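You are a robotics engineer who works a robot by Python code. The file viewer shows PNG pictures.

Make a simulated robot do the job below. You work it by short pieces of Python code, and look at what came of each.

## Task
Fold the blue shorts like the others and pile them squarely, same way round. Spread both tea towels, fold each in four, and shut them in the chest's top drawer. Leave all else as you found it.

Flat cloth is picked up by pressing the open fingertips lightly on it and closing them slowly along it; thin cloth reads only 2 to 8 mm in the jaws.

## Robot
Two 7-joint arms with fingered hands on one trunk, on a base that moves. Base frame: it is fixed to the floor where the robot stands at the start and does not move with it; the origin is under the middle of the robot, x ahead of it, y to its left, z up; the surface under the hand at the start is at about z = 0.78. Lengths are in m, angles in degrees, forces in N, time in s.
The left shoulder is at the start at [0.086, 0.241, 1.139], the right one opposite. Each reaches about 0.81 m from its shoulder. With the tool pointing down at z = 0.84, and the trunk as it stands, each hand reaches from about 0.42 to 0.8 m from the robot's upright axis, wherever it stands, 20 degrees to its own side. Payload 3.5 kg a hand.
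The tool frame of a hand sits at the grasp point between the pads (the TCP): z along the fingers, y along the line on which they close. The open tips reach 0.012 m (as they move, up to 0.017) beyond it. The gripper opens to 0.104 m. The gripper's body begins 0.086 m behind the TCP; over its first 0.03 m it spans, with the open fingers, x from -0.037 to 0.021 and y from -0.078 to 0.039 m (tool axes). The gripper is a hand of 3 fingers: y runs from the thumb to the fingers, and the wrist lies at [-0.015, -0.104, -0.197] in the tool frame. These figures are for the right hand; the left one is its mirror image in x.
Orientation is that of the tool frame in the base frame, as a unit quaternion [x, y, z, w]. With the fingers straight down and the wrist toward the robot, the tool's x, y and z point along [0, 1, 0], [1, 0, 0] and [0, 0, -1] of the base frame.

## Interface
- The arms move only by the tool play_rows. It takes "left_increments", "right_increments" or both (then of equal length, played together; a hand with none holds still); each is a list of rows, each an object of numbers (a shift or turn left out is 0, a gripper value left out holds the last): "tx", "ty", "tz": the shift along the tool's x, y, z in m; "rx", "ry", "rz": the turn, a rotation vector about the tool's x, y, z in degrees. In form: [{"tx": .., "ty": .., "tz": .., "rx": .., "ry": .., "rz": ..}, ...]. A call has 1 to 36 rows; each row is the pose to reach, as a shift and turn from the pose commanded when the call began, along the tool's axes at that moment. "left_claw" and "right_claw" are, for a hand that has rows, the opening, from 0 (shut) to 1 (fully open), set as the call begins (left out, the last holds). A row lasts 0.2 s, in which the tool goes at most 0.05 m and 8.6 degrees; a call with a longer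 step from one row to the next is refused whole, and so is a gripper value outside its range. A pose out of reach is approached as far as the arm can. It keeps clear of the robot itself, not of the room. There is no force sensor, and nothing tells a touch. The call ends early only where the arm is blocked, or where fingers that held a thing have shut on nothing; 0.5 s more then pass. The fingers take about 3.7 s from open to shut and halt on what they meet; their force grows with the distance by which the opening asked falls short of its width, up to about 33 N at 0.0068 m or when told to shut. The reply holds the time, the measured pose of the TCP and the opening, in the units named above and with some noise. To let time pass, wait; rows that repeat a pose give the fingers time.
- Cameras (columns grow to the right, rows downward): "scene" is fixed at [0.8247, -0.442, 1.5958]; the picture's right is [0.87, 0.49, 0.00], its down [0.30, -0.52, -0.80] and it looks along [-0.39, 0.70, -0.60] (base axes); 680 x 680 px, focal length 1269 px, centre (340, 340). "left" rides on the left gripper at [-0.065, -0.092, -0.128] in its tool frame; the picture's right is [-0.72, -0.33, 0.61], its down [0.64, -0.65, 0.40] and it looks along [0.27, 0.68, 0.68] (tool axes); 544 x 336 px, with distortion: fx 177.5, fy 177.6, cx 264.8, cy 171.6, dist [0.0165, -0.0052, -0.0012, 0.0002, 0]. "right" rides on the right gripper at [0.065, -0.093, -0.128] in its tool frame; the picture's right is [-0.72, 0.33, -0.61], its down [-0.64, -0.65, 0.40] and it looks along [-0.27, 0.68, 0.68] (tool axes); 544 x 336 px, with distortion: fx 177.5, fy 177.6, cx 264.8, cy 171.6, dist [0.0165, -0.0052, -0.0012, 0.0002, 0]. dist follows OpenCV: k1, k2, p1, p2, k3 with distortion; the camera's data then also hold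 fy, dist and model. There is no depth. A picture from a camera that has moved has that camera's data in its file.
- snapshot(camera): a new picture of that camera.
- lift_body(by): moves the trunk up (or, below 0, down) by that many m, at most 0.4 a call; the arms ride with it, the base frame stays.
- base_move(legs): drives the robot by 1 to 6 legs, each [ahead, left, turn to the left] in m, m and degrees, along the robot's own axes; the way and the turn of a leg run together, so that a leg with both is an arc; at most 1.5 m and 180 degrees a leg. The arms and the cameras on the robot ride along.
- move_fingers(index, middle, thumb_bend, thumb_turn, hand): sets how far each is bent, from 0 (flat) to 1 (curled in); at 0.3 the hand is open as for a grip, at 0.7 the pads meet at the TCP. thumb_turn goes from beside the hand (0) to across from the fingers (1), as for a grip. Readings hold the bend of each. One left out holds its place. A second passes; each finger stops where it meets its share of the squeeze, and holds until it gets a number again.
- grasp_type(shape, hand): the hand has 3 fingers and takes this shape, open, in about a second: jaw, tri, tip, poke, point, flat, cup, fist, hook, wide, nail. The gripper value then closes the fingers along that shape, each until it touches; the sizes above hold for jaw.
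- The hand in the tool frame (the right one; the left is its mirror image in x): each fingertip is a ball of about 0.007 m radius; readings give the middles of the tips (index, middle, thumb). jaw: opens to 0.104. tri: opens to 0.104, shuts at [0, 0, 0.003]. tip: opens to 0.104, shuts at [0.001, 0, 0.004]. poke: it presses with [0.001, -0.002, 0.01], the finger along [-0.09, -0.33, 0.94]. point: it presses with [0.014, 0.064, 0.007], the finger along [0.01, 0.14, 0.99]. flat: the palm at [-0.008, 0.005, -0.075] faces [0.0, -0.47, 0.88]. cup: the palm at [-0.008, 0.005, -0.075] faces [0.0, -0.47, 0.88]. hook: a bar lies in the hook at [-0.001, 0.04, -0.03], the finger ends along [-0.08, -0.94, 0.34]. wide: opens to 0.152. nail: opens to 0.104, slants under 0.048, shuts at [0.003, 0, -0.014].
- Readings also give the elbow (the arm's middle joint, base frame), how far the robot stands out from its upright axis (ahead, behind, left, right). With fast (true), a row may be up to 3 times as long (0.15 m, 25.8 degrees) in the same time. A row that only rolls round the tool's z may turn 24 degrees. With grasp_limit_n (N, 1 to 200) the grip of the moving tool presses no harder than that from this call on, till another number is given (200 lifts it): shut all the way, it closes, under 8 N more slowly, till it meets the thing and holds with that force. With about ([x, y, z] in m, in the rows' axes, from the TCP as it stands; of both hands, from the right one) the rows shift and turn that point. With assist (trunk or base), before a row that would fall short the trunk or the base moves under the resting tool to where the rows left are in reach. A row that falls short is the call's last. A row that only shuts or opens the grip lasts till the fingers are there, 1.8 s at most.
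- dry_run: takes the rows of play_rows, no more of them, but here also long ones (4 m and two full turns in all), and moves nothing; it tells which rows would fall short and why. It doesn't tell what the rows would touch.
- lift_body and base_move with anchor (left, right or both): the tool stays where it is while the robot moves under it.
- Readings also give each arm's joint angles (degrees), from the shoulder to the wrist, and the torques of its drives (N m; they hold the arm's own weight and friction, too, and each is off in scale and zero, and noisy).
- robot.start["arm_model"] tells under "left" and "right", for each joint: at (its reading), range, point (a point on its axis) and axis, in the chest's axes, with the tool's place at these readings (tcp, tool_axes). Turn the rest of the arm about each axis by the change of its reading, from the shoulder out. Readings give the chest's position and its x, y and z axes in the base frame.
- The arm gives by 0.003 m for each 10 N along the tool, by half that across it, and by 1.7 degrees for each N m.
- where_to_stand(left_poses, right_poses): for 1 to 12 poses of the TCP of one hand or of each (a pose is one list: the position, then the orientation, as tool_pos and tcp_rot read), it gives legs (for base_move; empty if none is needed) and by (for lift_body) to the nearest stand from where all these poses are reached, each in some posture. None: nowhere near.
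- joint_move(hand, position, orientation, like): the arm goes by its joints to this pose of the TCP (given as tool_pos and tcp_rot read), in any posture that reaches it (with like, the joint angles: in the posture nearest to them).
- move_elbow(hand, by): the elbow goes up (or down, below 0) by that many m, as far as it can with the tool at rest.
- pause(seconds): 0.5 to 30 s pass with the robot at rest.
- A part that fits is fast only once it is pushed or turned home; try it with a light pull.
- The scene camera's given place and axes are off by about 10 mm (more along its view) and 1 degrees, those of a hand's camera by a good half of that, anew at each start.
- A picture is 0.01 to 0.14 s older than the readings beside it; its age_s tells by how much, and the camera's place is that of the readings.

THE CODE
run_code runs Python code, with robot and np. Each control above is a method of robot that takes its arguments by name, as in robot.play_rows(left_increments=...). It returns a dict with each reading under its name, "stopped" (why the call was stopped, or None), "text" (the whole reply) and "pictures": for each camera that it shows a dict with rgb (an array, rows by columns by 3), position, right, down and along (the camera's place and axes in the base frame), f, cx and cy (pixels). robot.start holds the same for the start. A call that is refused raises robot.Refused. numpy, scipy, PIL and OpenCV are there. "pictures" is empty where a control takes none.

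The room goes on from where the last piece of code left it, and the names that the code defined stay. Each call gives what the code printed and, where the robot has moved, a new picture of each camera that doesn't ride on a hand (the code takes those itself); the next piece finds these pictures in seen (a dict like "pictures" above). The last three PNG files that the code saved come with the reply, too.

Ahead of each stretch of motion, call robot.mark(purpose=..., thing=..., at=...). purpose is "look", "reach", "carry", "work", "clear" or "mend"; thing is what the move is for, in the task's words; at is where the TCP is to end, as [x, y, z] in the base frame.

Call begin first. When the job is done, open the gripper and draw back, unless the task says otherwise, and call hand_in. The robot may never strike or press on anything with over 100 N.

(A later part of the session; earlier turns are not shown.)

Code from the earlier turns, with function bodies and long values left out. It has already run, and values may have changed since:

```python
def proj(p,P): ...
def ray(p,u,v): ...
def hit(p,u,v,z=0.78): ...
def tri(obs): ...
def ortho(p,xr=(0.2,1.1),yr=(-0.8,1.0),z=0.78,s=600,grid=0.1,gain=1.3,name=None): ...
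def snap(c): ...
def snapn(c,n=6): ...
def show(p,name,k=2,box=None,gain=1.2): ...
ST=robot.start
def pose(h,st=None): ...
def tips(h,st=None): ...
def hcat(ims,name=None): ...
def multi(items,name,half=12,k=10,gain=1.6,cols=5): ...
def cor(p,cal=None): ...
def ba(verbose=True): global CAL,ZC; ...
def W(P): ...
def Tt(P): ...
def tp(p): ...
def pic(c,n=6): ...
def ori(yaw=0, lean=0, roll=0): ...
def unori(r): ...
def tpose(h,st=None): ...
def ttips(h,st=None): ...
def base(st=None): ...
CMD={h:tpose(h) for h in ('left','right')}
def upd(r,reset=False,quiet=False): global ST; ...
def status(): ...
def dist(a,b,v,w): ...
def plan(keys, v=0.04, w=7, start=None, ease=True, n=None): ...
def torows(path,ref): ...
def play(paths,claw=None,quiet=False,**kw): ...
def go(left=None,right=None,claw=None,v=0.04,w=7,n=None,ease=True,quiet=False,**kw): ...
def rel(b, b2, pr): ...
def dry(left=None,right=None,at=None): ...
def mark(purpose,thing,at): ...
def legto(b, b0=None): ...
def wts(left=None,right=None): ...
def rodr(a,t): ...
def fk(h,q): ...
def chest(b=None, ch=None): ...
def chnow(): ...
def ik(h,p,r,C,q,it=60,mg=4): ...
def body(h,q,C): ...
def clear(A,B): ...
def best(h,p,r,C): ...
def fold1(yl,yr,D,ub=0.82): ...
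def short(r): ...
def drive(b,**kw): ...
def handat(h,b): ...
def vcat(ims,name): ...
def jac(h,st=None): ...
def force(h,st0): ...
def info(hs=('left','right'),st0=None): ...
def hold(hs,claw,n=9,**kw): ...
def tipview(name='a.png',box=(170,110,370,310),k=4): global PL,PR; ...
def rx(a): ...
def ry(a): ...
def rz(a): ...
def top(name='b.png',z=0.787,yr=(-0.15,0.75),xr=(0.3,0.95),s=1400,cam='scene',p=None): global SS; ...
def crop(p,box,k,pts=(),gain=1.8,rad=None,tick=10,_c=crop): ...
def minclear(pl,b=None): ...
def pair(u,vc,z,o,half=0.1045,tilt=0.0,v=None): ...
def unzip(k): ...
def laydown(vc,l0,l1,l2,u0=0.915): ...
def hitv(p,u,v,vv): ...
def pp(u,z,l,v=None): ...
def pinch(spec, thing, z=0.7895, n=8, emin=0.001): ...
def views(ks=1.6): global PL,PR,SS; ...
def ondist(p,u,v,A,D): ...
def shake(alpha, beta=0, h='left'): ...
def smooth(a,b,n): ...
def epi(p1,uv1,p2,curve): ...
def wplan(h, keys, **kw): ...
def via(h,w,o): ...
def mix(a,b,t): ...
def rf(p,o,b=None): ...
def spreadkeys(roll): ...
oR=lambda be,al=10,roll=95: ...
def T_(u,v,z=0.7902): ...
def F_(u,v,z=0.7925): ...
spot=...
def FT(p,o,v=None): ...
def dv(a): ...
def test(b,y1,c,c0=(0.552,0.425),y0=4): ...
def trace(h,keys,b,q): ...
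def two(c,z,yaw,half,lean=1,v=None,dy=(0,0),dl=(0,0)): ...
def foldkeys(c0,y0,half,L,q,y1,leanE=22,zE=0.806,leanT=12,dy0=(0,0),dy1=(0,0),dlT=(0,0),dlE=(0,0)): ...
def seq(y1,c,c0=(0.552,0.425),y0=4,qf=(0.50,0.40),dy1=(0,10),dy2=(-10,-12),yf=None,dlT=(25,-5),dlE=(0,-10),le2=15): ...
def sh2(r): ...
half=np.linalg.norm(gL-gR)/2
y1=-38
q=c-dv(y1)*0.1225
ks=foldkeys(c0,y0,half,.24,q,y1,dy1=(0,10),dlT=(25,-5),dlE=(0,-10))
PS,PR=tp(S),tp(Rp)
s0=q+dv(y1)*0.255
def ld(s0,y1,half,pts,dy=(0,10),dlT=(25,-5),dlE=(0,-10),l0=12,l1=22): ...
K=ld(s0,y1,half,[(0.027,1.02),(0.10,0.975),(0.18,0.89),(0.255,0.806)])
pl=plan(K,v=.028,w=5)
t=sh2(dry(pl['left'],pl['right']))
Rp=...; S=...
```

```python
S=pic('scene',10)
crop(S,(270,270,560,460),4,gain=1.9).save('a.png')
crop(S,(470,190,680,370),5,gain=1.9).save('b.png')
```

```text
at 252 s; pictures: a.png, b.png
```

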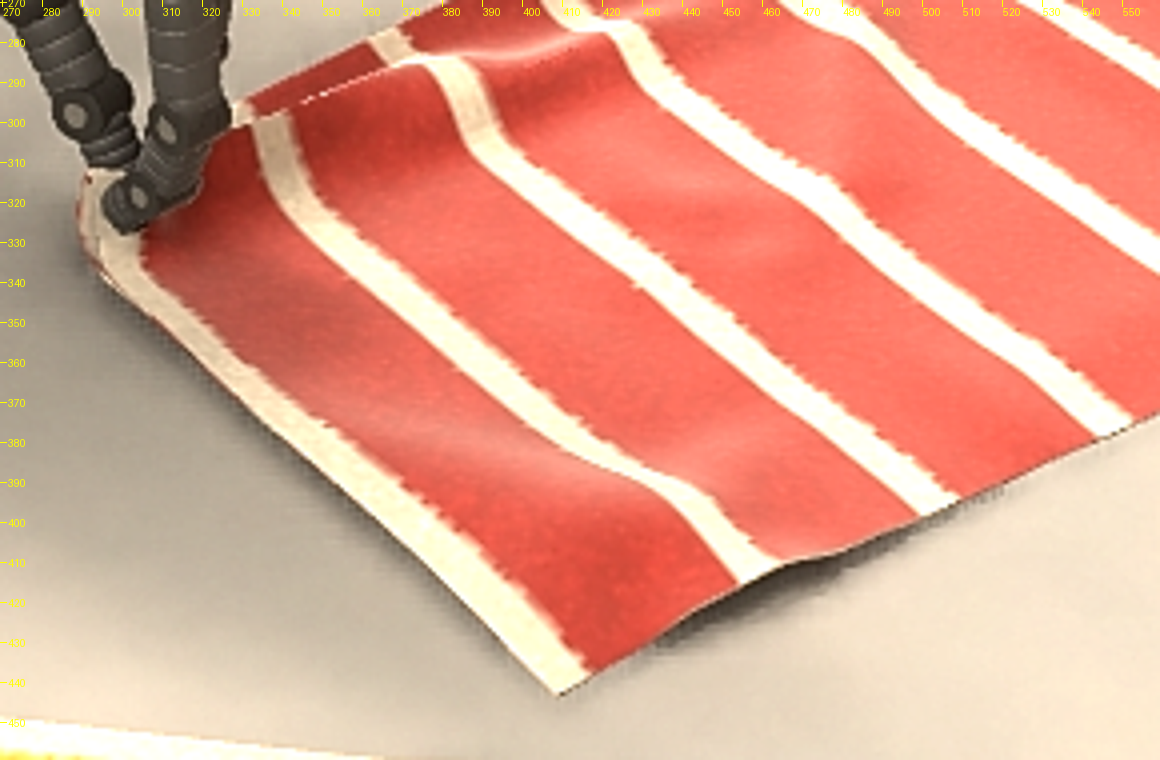

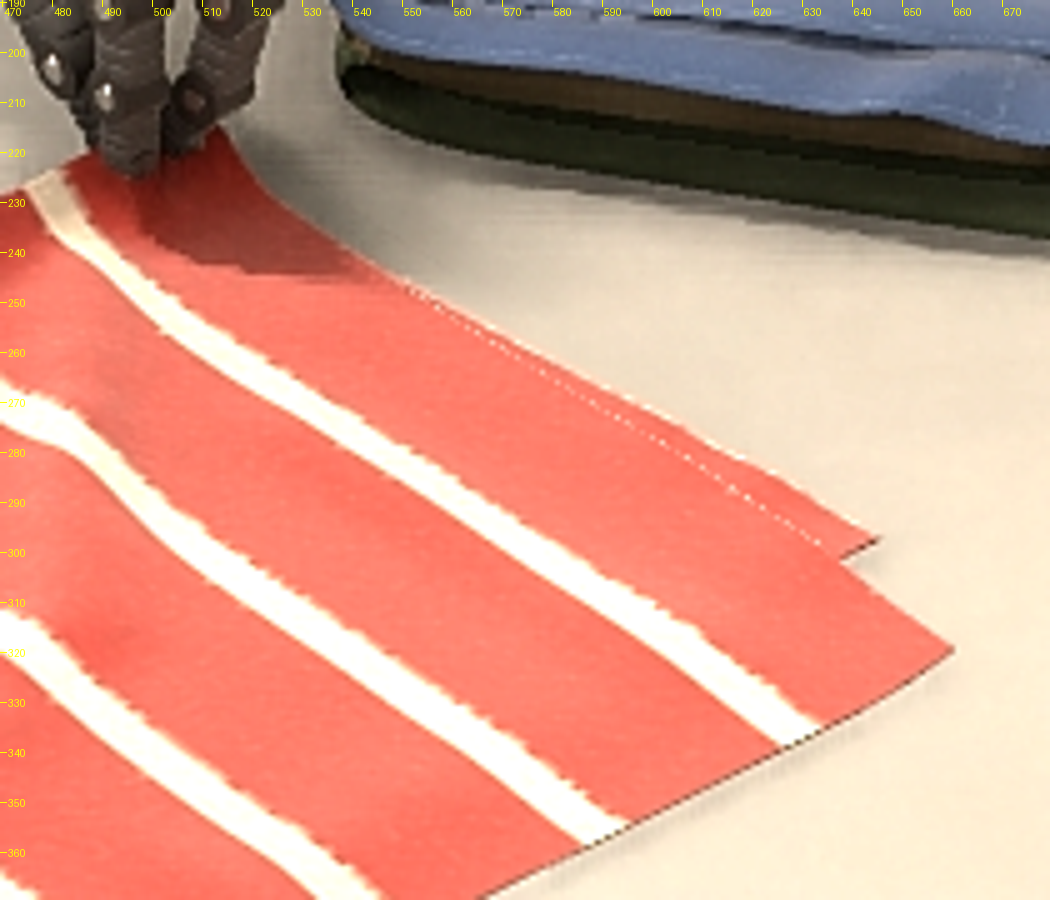

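```python
mark('clear','red tea towel',CMD['right'][0]+[0,0,.012])
d1=dv(y1)
Lk=[(CMD['left'][0]+[0,0,.002],ori(-38,16),.001),(CMD['left'][0]+d1*0.005+[0,0,.016],ori(-38,0),.01)]
Rk=[(CMD['right'][0]+[0,0,.001],ori(-28,8),.001),(CMD['right'][0]+d1*0.005+[0,0,.016],ori(-32,-4),.01)]
pl=plan({'left':Lk,'right':Rk},w=3,ease=False);t=sh2(dry(pl['left'],pl['right']));print(t,len(pl['left']))
if t=='OK':
    play(pl,claw={'left':.35,'right':.35});info()
    S=pic('scene',6);Lp=pic('left',2);Rp=pic('right',2)
    top('a.png',p=S,yr=(0.15,0.75),xr=(0.3,0.85),s=1400,z=0.786);show(Lp,'b.png',2);show(Rp,'c.png',2)
```

```text
OK 8
left [0.6003 0.6524 0.8218] [-38.1  -0.2  -0. ] err mm [-0.7  0.1 -0.2] w 0.037 tipz [0.8175 0.8173 0.8187] elb [0.31 0.9  1.  ]
right [0.4141 0.4129 0.8219] [-31.6  -4.    0.3] err mm [ 0.4  0.5 -0.1] w 0.0365 tipz [0.8158 0.8158 0.8204] elb [0.42 0.21 1.15]
t 254.2 base [0.0197 0.4959 4.8   ] chest [0.0859 0.5008 1.1423]
  left cmdz 0.8220 err [-0.7  0.1 -0.2] w 0.037 tips [[26.4, 4.2], [25.2, 4.4], [-27.2, 3.2]] low [0.8105 0.8103 0.8117] F 
  right cmdz 0.8220 err [ 0.4  0.5 -0.1] w 0.0365 tips [[26.5, 4.3], [25.7, 4.3], [-25.8, 3.3]] low [0.8088 0.8088 0.8134] F
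at 254 s; pictures: scene, a.png, b.png, c.png
```

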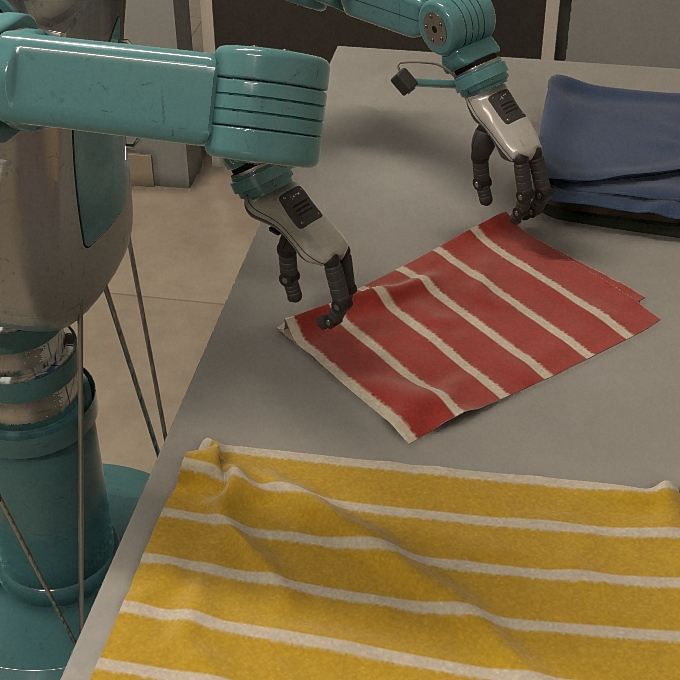

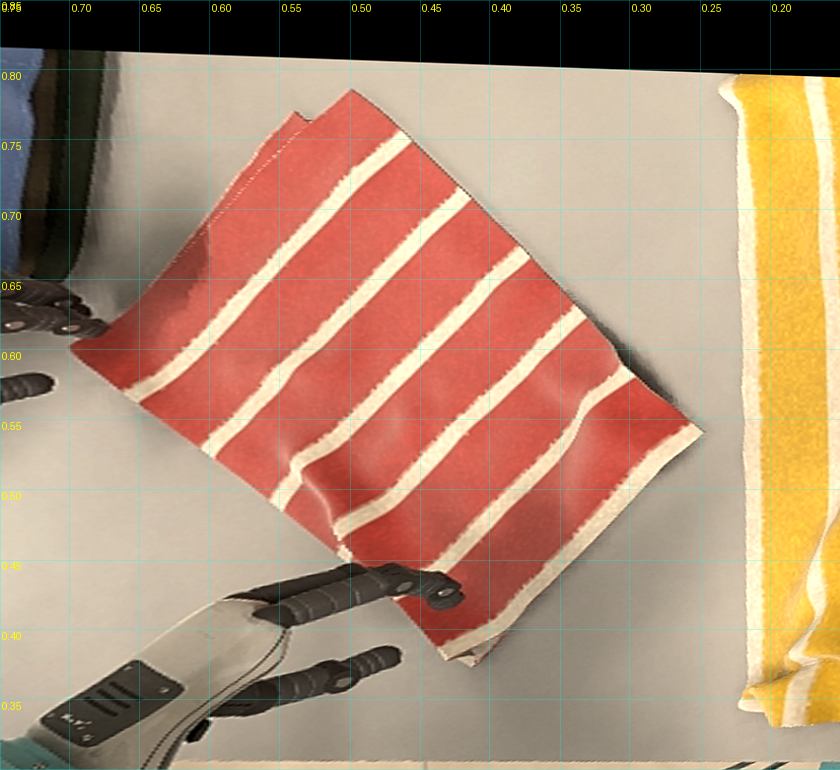

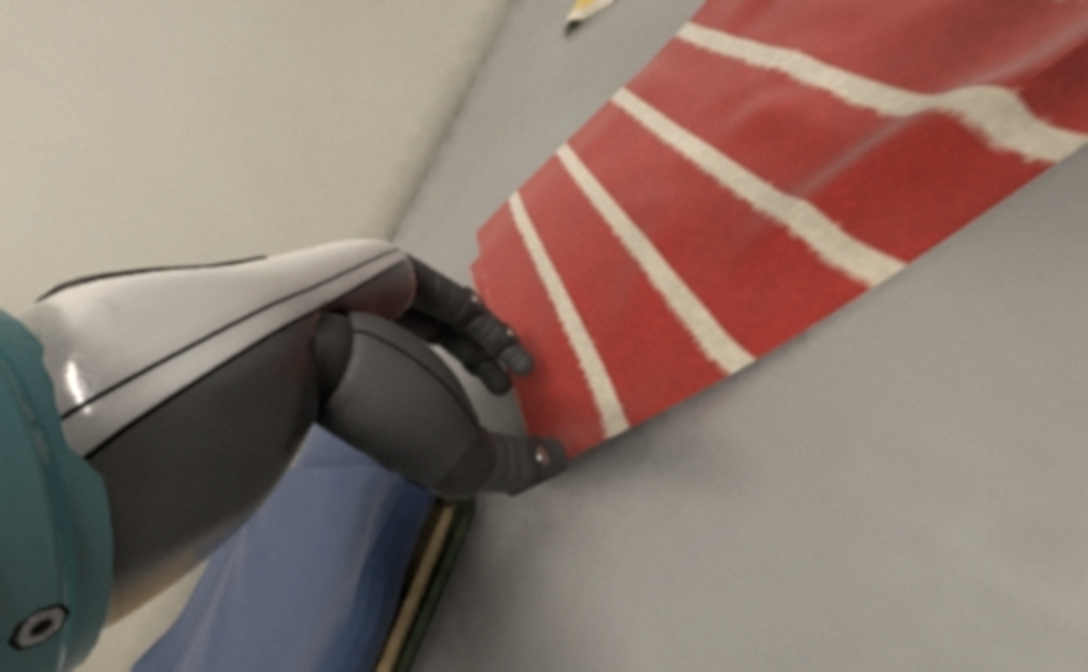

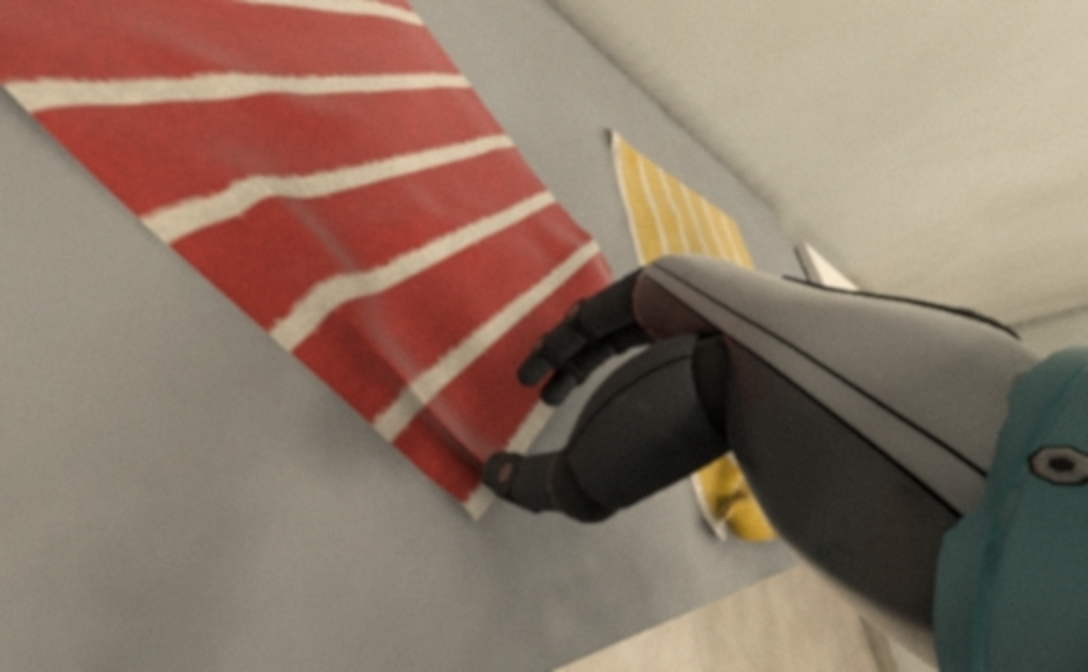

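```python
fgL=np.array(ST['left_fingertips'])[:2].mean(0)
def FL(p,o,v=None): return (np.array(p,float)-o.apply(fgL),o)+((v,) if v else ())
oL=ori(-44,-14);p0=np.array([0.630,0.627,0.7912]);p1=p0+dv(135)*0.036
Lk=[FL(p0+[0,0,.012],oL,.015),FL(p0,oL,.007)];Lk2=[FL(p1,oL,.009)]
t=sh2(dry(Lk+Lk2));print(t)
if t=='OK':
    mark('work','red tea towel',Lk2[-1][0]);go(Lk,quiet=True);info(['left']);go(Lk2,quiet=True);info(['left'])
    S=pic('scene',6);Lp=pic('left',2)
    top('a.png',p=S,yr=(0.15,0.75),xr=(0.3,0.85),s=1400,z=0.786);show(Lp,'b.png',2)
```

```text
OK
  left cmdz 0.8016 err [-0.7  0.2  0.3] w 0.037 tips [[26.4, 4.2], [25.2, 4.4], [-27.2, 3.2]] low [0.7844 0.7845 0.7984] F 
  left cmdz 0.8016 err [-1.  -0.7  0.3] w 0.037 tips [[26.4, 4.2], [25.2, 4.4], [-27.2, 3.2]] low [0.7845 0.7846 0.7983] F
at 257 s; pictures: scene, a.png, b.png
```

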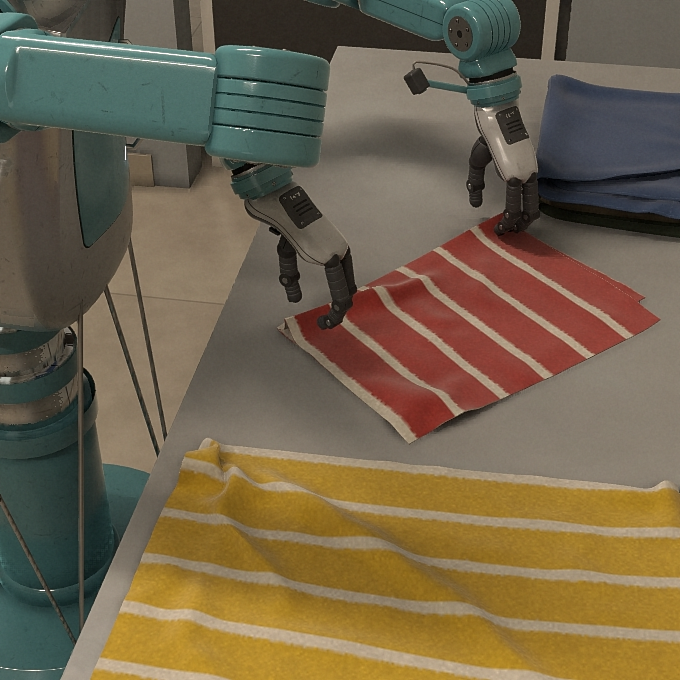

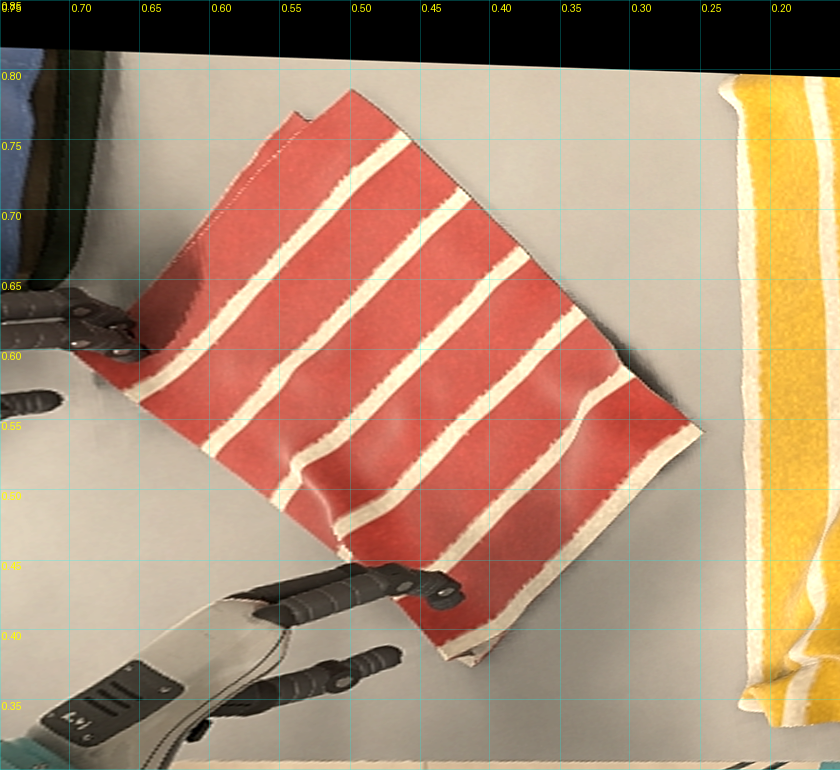

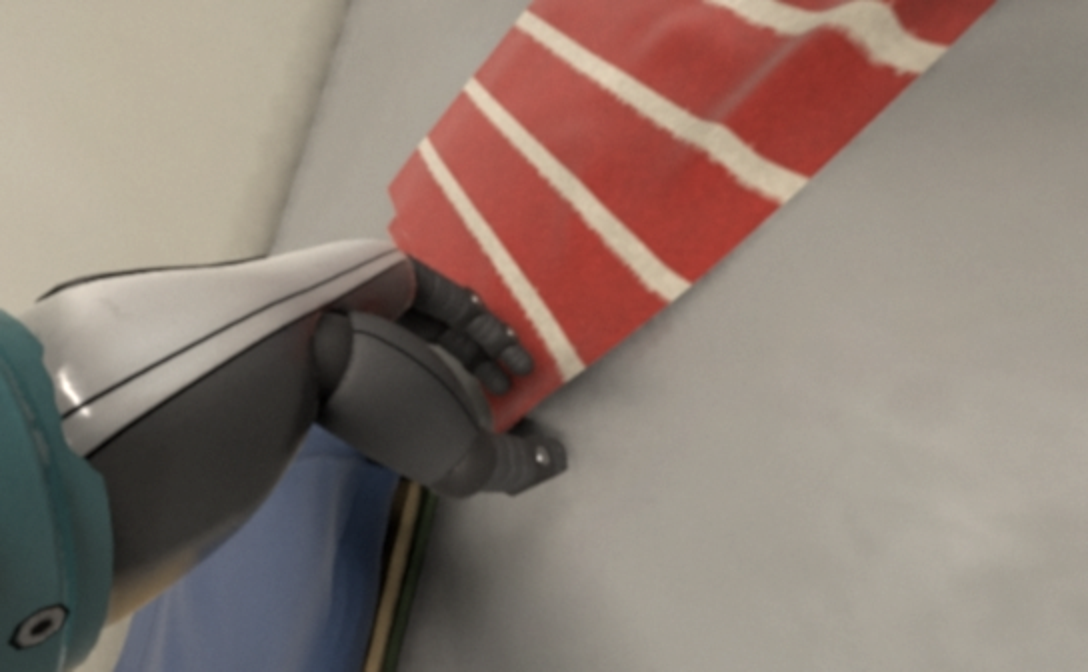

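```python
p0=np.array([0.645,0.611,0.7884]);p1=p0+dv(135)*0.022;p2=p0+dv(135)*0.042
Lk=[FL((0.615,0.642,0.80),oL,.02),FL(p0+[0,0,.008],oL,.02),FL(p0,oL,.007)];Lk2=[FL(p1,oL,.009)]
t=sh2(dry(Lk+Lk2));print(t)
if t=='OK':
    mark('work','red tea towel',Lk2[-1][0]);go(Lk,quiet=True);info(['left']);go(Lk2,quiet=True);info(['left'])
    S=pic('scene',6);Lp=pic('left',2)
    top('a.png',p=S,yr=(0.15,0.75),xr=(0.3,0.85),s=1400,z=0.786);show(Lp,'b.png',2)
```

```text
OK
  left cmdz 0.7988 err [-0.4 -0.3  0.6] w 0.037 tips [[26.4, 4.2], [25.2, 4.4], [-27.2, 3.2]] low [0.7819 0.782  0.7959] F 
  left cmdz 0.7988 err [-0.5 -0.3  0.5] w 0.037 tips [[26.4, 4.2], [25.3, 4.4], [-27.2, 3.2]] low [0.7819 0.7819 0.7957] F
at 260 s; pictures: scene, a.png, b.png
```

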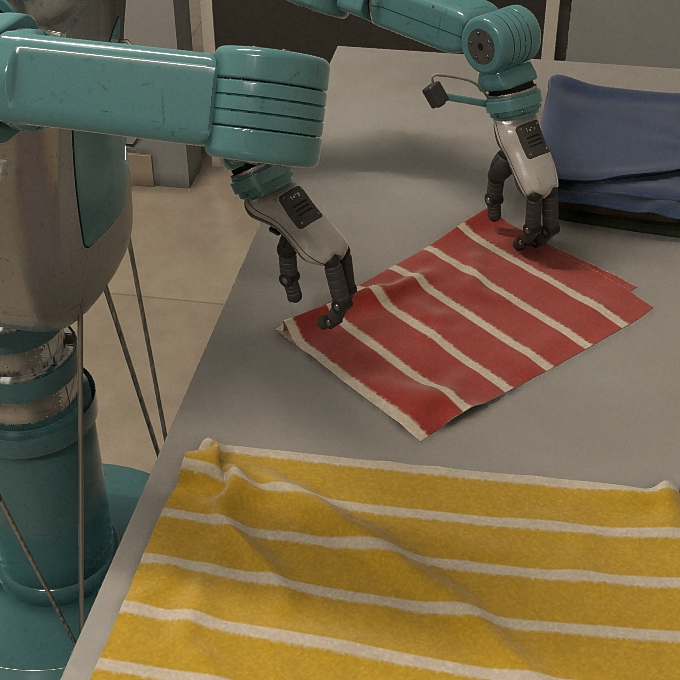

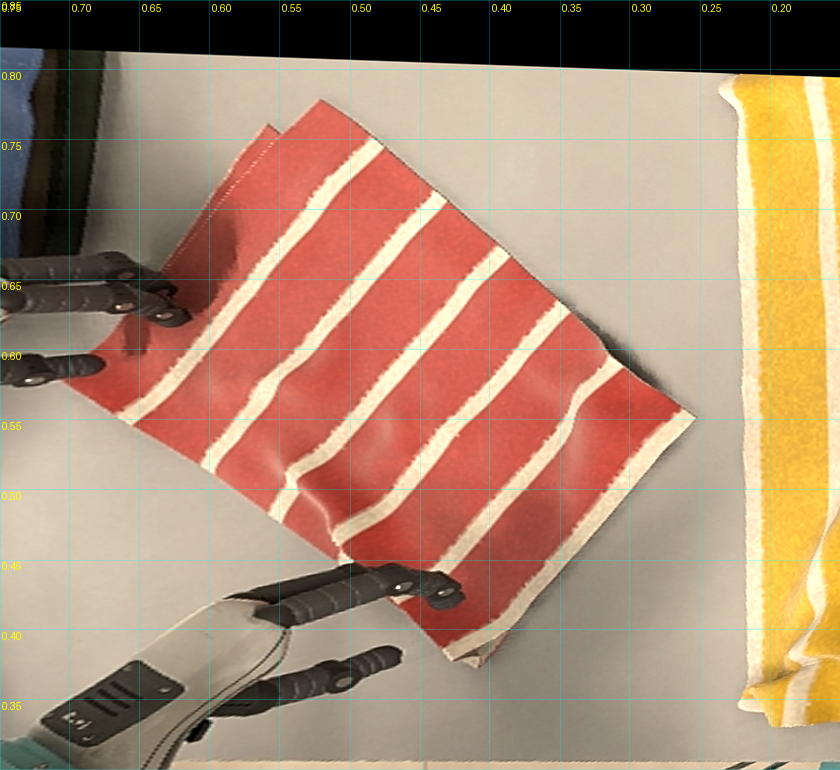

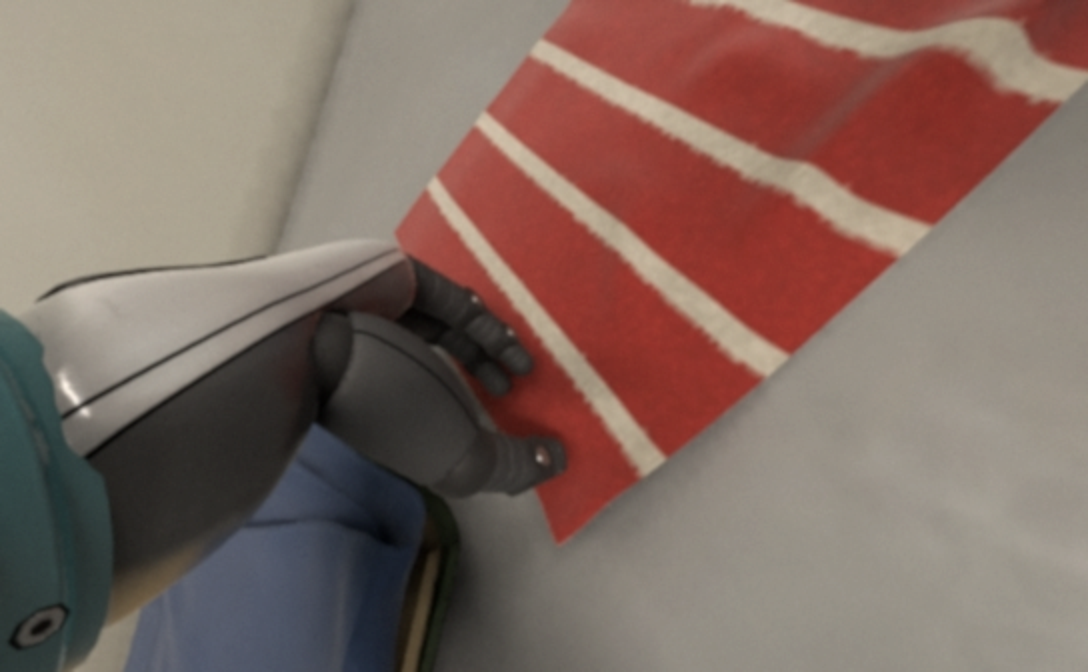

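```python
U=np.array([0.779,0.521,0]);Lc=np.array([0.761,0.558,0]);FLp=np.array([0.578,0.70,0]);Rc=np.array([0.551,0.253,0]);FRp=np.array([0.375,0.405,0])
P=U+0.043*dv(-130.4)+0.017*dv(137.5);print(P)
ax=(FLp-Rc)/np.linalg.norm(FLp-Rc);foot=Rc+ax*((P-Rc)@ax);print('foot',foot,'radius',np.linalg.norm(P-foot))
def at(p,z): return np.array([p[0],p[1],z])
for b in [None,(0.05,0.496,4.8),(0.07,0.50,8),(0.07,0.52,12)]:
    for h in ('right','left'):
        for yw in (30,42):
            k=[(at(P,0.85),ori(yw,1)),(at(P,0.79),ori(yw,1)),(at(foot+[0.02,0.03,0],0.96),ori(yw-10,5)),(at(P+Lc-U,0.80),ori(yw,1))]
            print(b,h,yw,sh2(dry(**{h:k},at=b)))
```

```text
[0.7386 0.4997 0.    ]
foot [0.5665 0.5101 0.    ] radius 0.17237926319639715
None right 30 OK
None right 42 r row 1, 2, 4 (row 1: joint 7 at its end (1 is at the shoulder); short by 0.02 m and 4.0 degrees
None left 30 l row 1, 2, 3, 4 (row 1: joint 2 at its end (1 is at the shoulder); short by 0.041 m and 15.0 degrees
None left 42 l row 1, 2, 3, 4 (row 1: joint 2 at its end (1 is at the shoulder); short by 0.052 m and 22.0 degrees
(0.05, 0.496, 4.8) right 30 OK
(0.05, 0.496, 4.8) right 42 r row 1, 2 (row 1: joint 7 at its end (1 is at the shoulder); short by 0.004 m and 1.0 degrees
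(0.05, 0.496, 4.8) left 30 l row 1, 2 (row 1: joint 2 at its end (1 is at the shoulder); short by 0.015 m and 6.0 degrees
(0.05, 0.496, 4.8) left 42 l row 1, 2, 3, 4 (row 1: joint 2 at its end (1 is at the shoulder); short by 0.028 m and 13.0 degrees
(0.07, 0.5, 8) right 30 OK
(0.07, 0.5, 8) right 42 OK
(0.07, 0.5, 8) left 30 l row 1, 2 (row 1: joint 2 at its end (1 is at the shoulder); short by 0.018 m and 6.0 degrees
(0.07, 0.5, 8) left 42 l row 1, 2, 3, 4 (row 1: joint 2 at its end (1 is at the shoulder); short by 0.032 m and 12.0 degrees
(0.07, 0.52, 12) right 30 OK
(0.07, 0.52, 12) right 42 OK
(0.07, 0.52, 12) left 30 l row 1, 2, 3, 4 (row 1: joint 2 at its end (1 is at the shoulder); short by 0.053 m and 14.0 degrees
(0.07, 0.52, 12) left 42 l row 1, 2, 3, 4 (row 1: joint 2 at its end (1 is at the shoulder); short by 0.066 m and 20.0 degrees
at 260 s; pictures: scene
```

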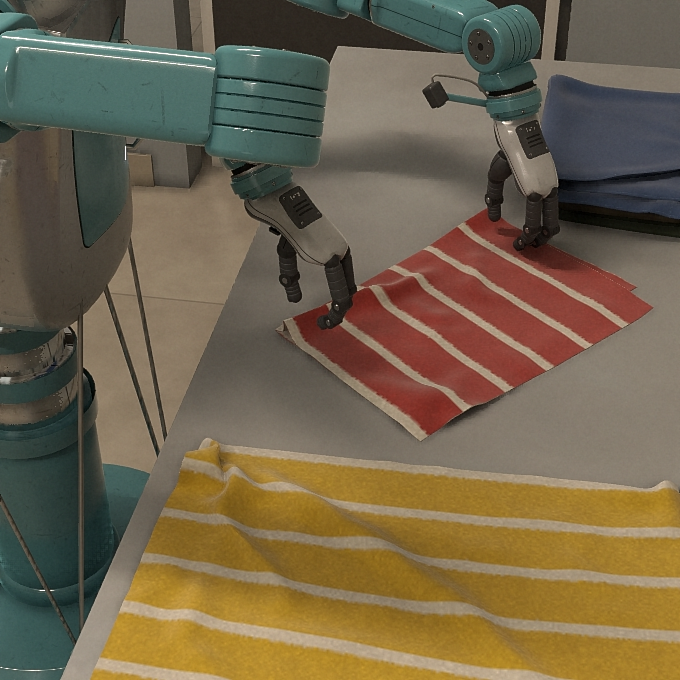

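```python
P=U+0.045*dv(-130.4)+0.018*dv(137.5);oP=ori(36,1)
Lk=[(CMD['left'][0]+[0,0,.03],ori(-42,-12),.02),((0.58,0.72,0.89),ori(-35,-3)),((0.55,0.77,0.90),ori(-30,0))]
Rk=[((0.45,0.40,0.85),ori(-24,-3)),((0.64,0.43,0.865),ori(12,0)),(at(P,0.815),oP,.03)]
pl=plan({'left':Lk,'right':Rk},v=.045);t=sh2(dry(pl['left'],pl['right']));print(t,len(pl['left']),minclear(pl))
if t=='OK':
    mark('mend','red tea towel',at(P,0.7895));play(pl,claw={'right':.45},quiet=True)
    S=pic('scene',4);Rp=pic('right',4);Lp=pic('left',4)
    hcat([spot(S,'right',r=.08),spot(Rp,'right',r=.08)],'a.png');show(Lp,'b.png',2);status()
```

```text
r row 14 (row 14: joint 7 at its end (1 is at the shoulder); short by 0.011 m and 2.0 degrees 14 0.131
at 260 s; pictures: scene
```

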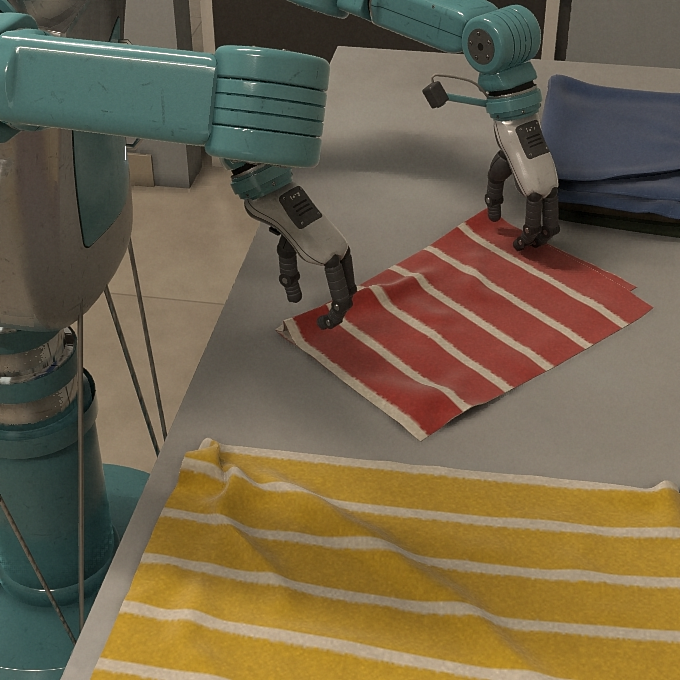

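```python
for yw in (33,32,31,30):
    oP=ori(yw,1)
    Rk=[((0.45,0.40,0.85),ori(-24,-3)),((0.64,0.43,0.865),ori(12,0)),(at(P,0.815),oP,.03)]
    pl=plan({'left':Lk,'right':Rk},v=.045);t=sh2(dry(None,pl['right']+[(at(P,0.80),oP),(at(P,0.788),oP)]));print(yw,t)
    if t=='OK':break
if t=='OK':
    mark('mend','red tea towel',at(P,0.7895));play(pl,claw={'right':.45},quiet=True)
    S=pic('scene',4);Rp=pic('right',4);Lp=pic('left',4)
    hcat([spot(S,'right',r=.08),spot(Rp,'right',r=.08)],'a.png');show(Lp,'b.png',2);status()
```

```text
33 r row 15, 16 (row 15: joint 7 at its end (1 is at the shoulder); short by 0.012 m and 1.0 degrees
32 r row 15, 16 (row 15: joint 7 at its end (1 is at the shoulder); short by 0.008 m and 0.0 degrees
31 r row 16 (row 16: joint 7 at its end (1 is at the shoulder); short by 0.005 m and 0.0 degrees
30 OK
left [0.5497 0.7701 0.9005] [-30.1  -0.3  -0. ] err mm [-0.3  0.1  0.5] w 0.037 tipz [0.8962 0.896  0.8975] elb [0.24 0.99 1.05]
right [0.7362 0.5    0.8144] [30.1  1.   0.4] err mm [-0.4  1.1 -0.6] w 0.0452 tipz [0.8111 0.8113 0.8111] elb [0.42 0.29 1.09]
t 263.1 base [0.0197 0.4959 4.8   ] chest [0.0857 0.5008 1.1429]
at 263 s; pictures: scene, a.png, b.png
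```

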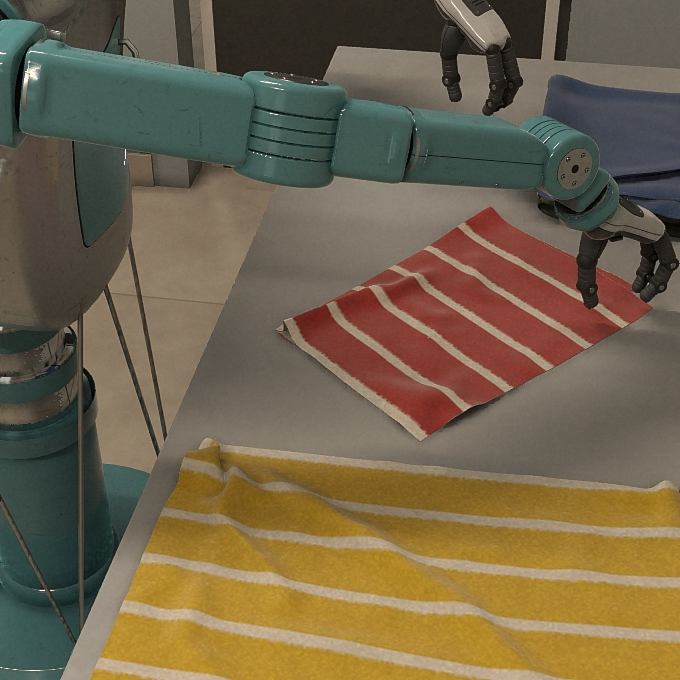

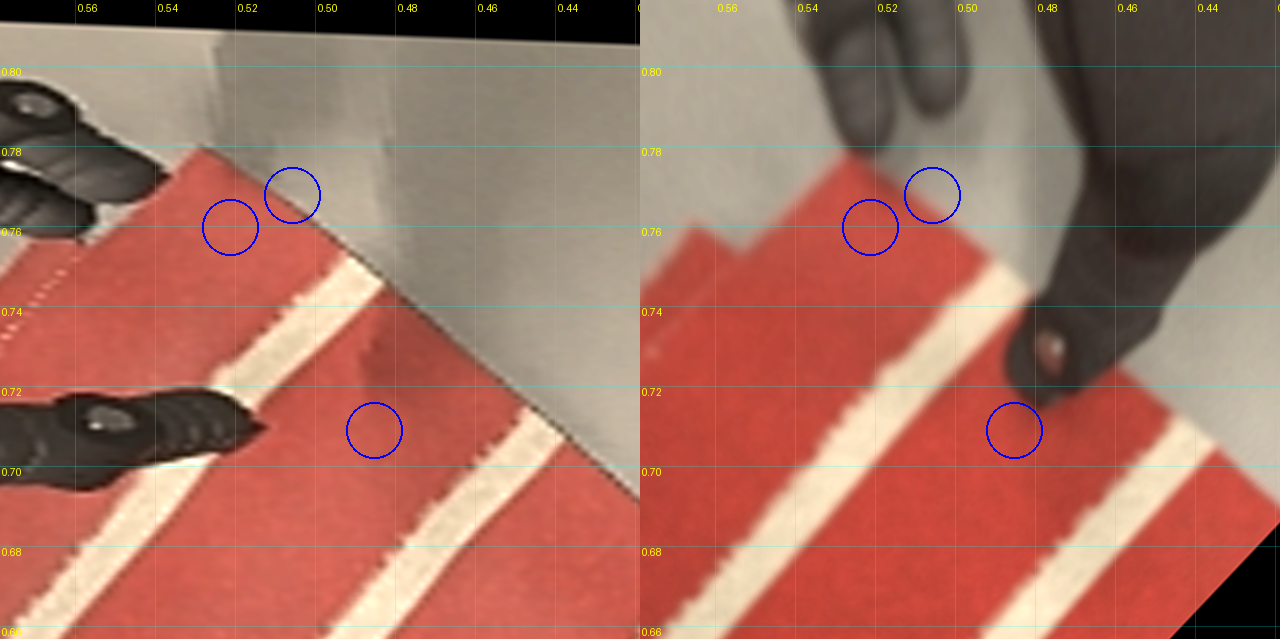

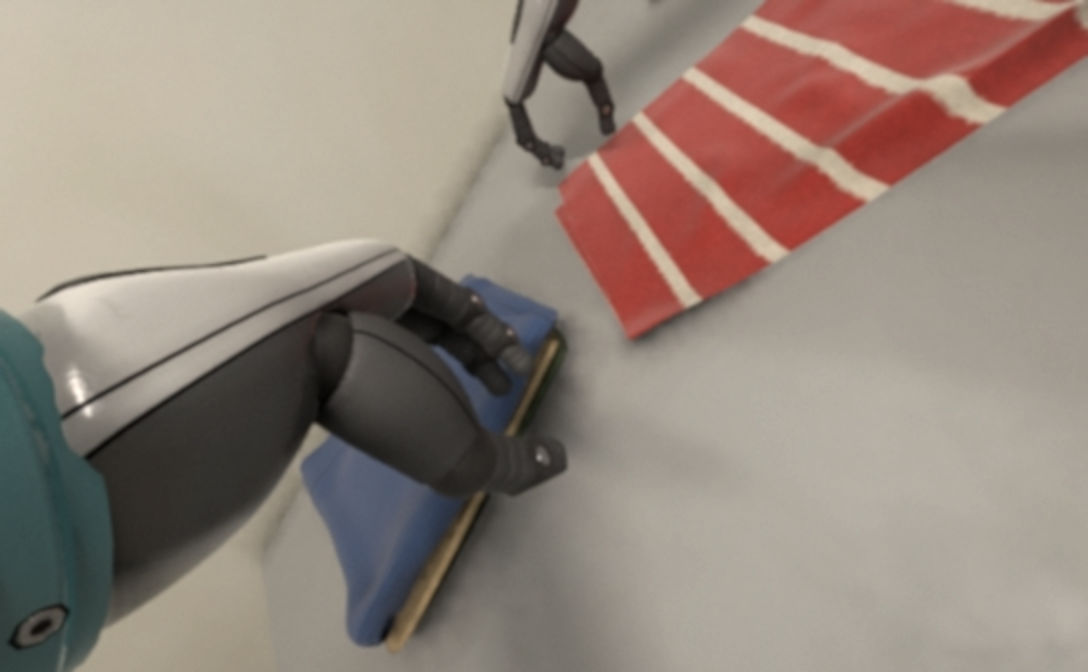

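```python
P2=P+0.004*dv(139.6)
if pinch({'right':(P2,oP)},'red tea towel',z=0.7895,n=9):
    go(None,[(at(P2+0.012*dv(170),0.84),ori(28,2),.02)],quiet=True)
S=pic('scene',4);Rp=pic('right',4);Lp=pic('left',4)
crop(S,(400,180,680,450),3,gain=1.8).save('a.png');crop(Lp,(220,20,440,200),4,gain=1.5).save('b.png');show(Rp,'c.png',2);status()
```

```text
right cmdz 0.7895 err [0.2 0.9 3.8] w 0.0462 tips [[31.0, 3.9], [30.2, 3.5], [-32.0, 2.3]] low [0.7828 0.7831 0.7836] F 
STOPPED: stopped in row 2 (right hand): the held thing left the tool; the commanded pose is now the measured one
clock: 267.7
left_tool_pos: [0.2736, 0.9054, 0.9007]
left_tcp_rot: [0.774, 0.633, -0.002, -0.003]
left_grip_width: 0.037
left_shape: jaw
left_bend: [0.56, 0.56, 0.56, 1.0]
left_fingertips: [[-0.0068, 0.0264, 0.0042], [0.0105, 0.0253, 0.0044], [-0.0004, -0.0272, 0.0032]]
left_joint angles: [69.0, 55.3, -56.4, 106.2, 68.6, -64.9, 10.5]
left_joint torques: [11.23, 3.74, 6.63, 1.77, -0.05, 0.55, 0.02]
left_elbow: [-0.091, 1.014, 1.052]
right_tool_pos: [0.5348, 0.7118, 0.7946]
right_tcp_rot: [0.351, 0.936, 0.008, 0.0]
right_grip_width: 0.0
right_shape: jaw
right_bend: [0.7, 0.71, 0.7, 1.0]
right_fingertips: [[0.0067, 0.0019, 0.0035], [-0.011, -0.0001, 0.0048], [-0.0007, -0.0077, 0.0053]]
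right_jo
  right cmdz 0.7946 err [0. 0. 0.] w 0.0 tips [[1.9, 3.5], [-0.1, 4.8], [-7.7, 5.3]] low [0.7842 0.7827 0.7822] F 
left [0.5498 0.7701 0.9007] [-30.1  -0.4   0. ] err mm [0.4 0.2 0. ] w 0.037 tipz [0.8963 0.8961 0.8977] elb [0.24 0.99 1.05]
right [0.7217 0.5035 0.8377] [28.   2.3 -0.3] err mm [ 0.  -0.1 -2.3] w 0.0 tipz [0.8345 0.8339 0.8364] elb [0.43 0.27 1.12]
t 269.3 base [0.0197 0.4959 4.8   ] chest [0.0857 0.5009 1.1429]
at 269 s; pictures: scene, a.png, b.png, c.png
```

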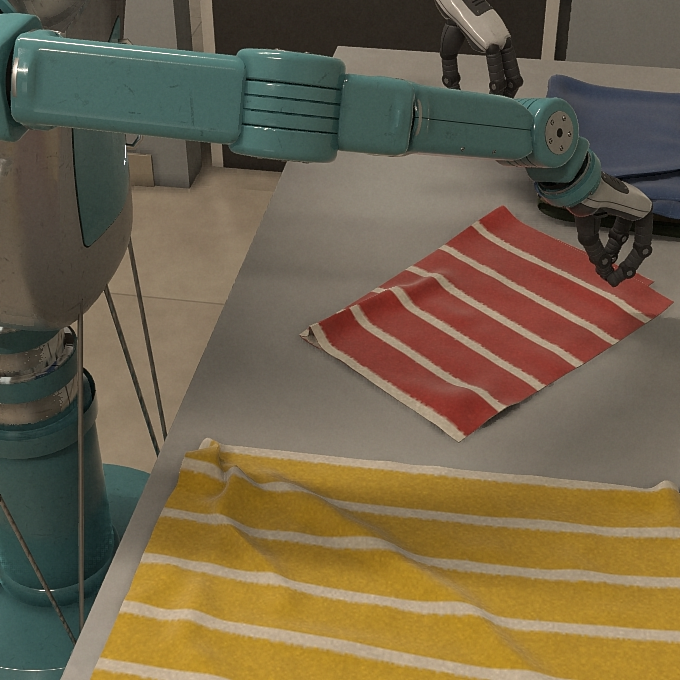

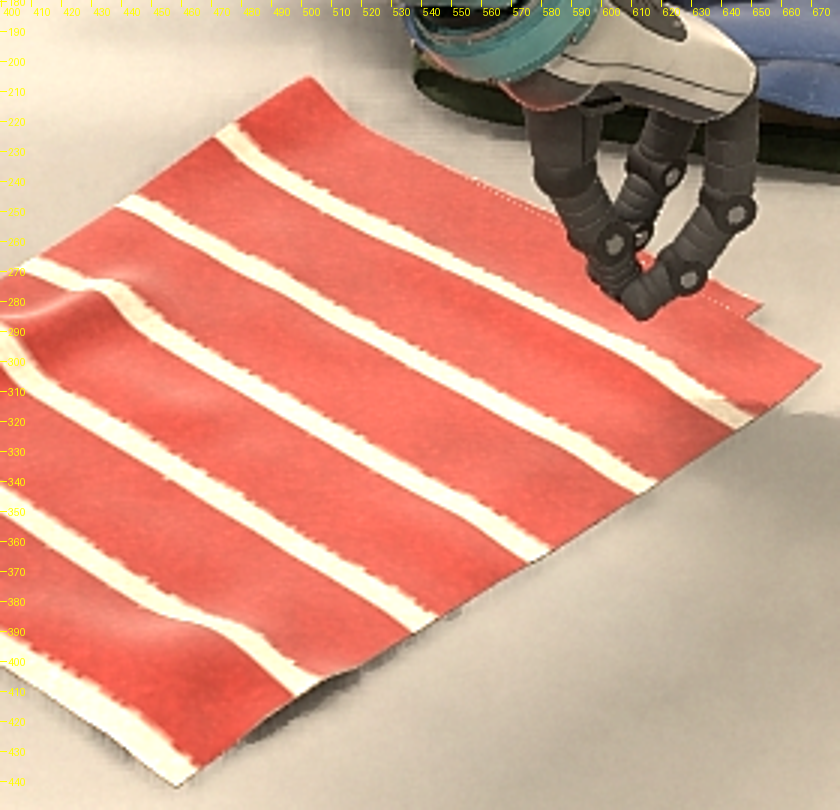

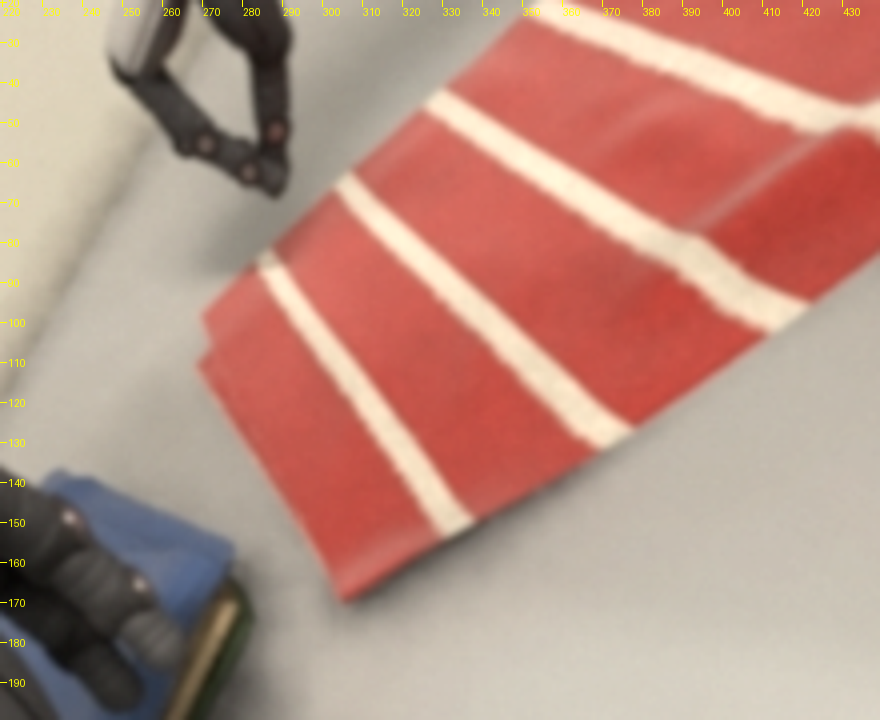

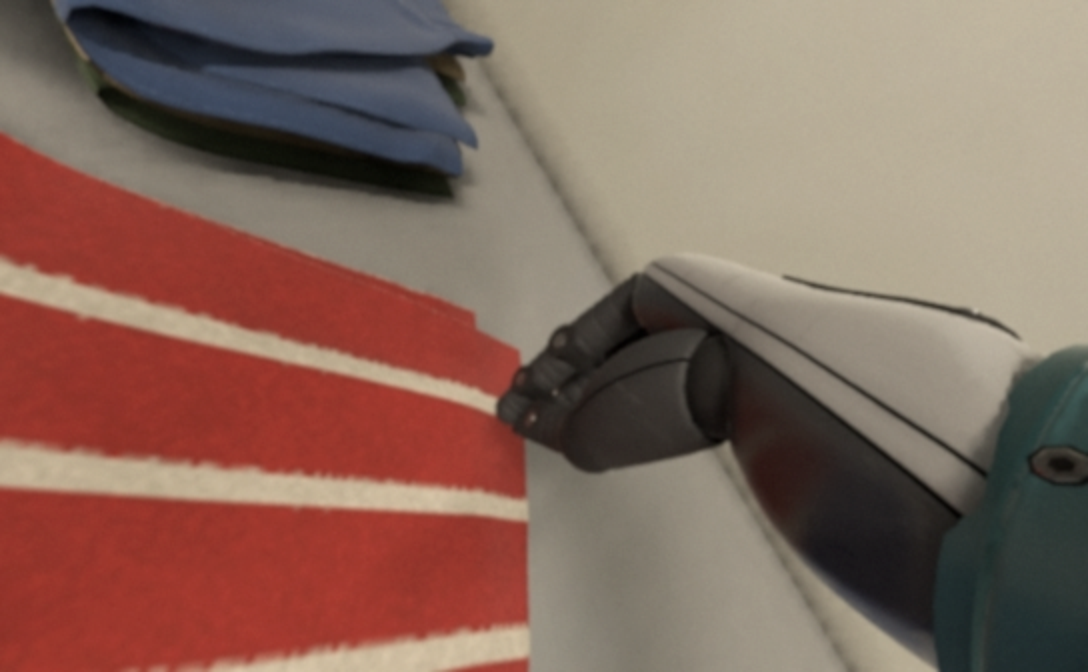

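```python
a=top(None,p=S,yr=(0.2,0.75),xr=(0.35,0.85),s=1300,z=0.783);b_=top(None,p=Lp,yr=(0.2,0.75),xr=(0.35,0.85),s=1300,z=0.783);hcat([a,b_],'a.png')
PS=tp(S)
U=hit(PS,673.5,302,.782);Lc=hit(PS,654.5,281,.782);Rc=hit(PS,459,442,.782);FLp=hit(PS,503,205,.79);FRp=hit(PS,300,334,.783)
for n,x in zip('U Lc Rc FL FR'.split(),(U,Lc,Rc,FLp,FRp)):print(n,x)
ye=np.degrees(np.arctan2(*(U-Rc)[[1,0]]));print('edge dir',ye,'len',np.linalg.norm(U-Rc))
U[2]=0;P=U-0.05*dv(ye)+0.018*dv(ye+90);print(P)
for b in [(0.07,0.30,30),(0.07,0.34,26),(0.07,0.38,22)]:
    k=[(at(P,0.85),ori(ye,0)),(at(P,0.787),ori(ye,-1)),(at((0.60,0.55),0.96),ori(ye-10,5)),(at(P+(Lc-U)*[1,1,0],0.80),ori(ye,1))]
    print(b,sh2(dry(None,k,at=b)))
```

```text
U [0.8031 0.5411 0.782 ]
Lc [0.783  0.5805 0.782 ]
Rc [0.5891 0.2624 0.782 ]
FL [0.5989 0.7094 0.79  ]
FR [0.4008 0.4093 0.783 ]
edge dir 52.47657239650957 len 0.35133958157422646
[0.7584 0.5124 0.    ]
(0.07, 0.3, 30) OK
(0.07, 0.34, 26) OK
(0.07, 0.38, 22) r row 2 (row 2: joint 7 at its end (1 is at the shoulder); short by 0.029 m and 1.0 degrees
at 269 s; pictures: scene, a.png
```

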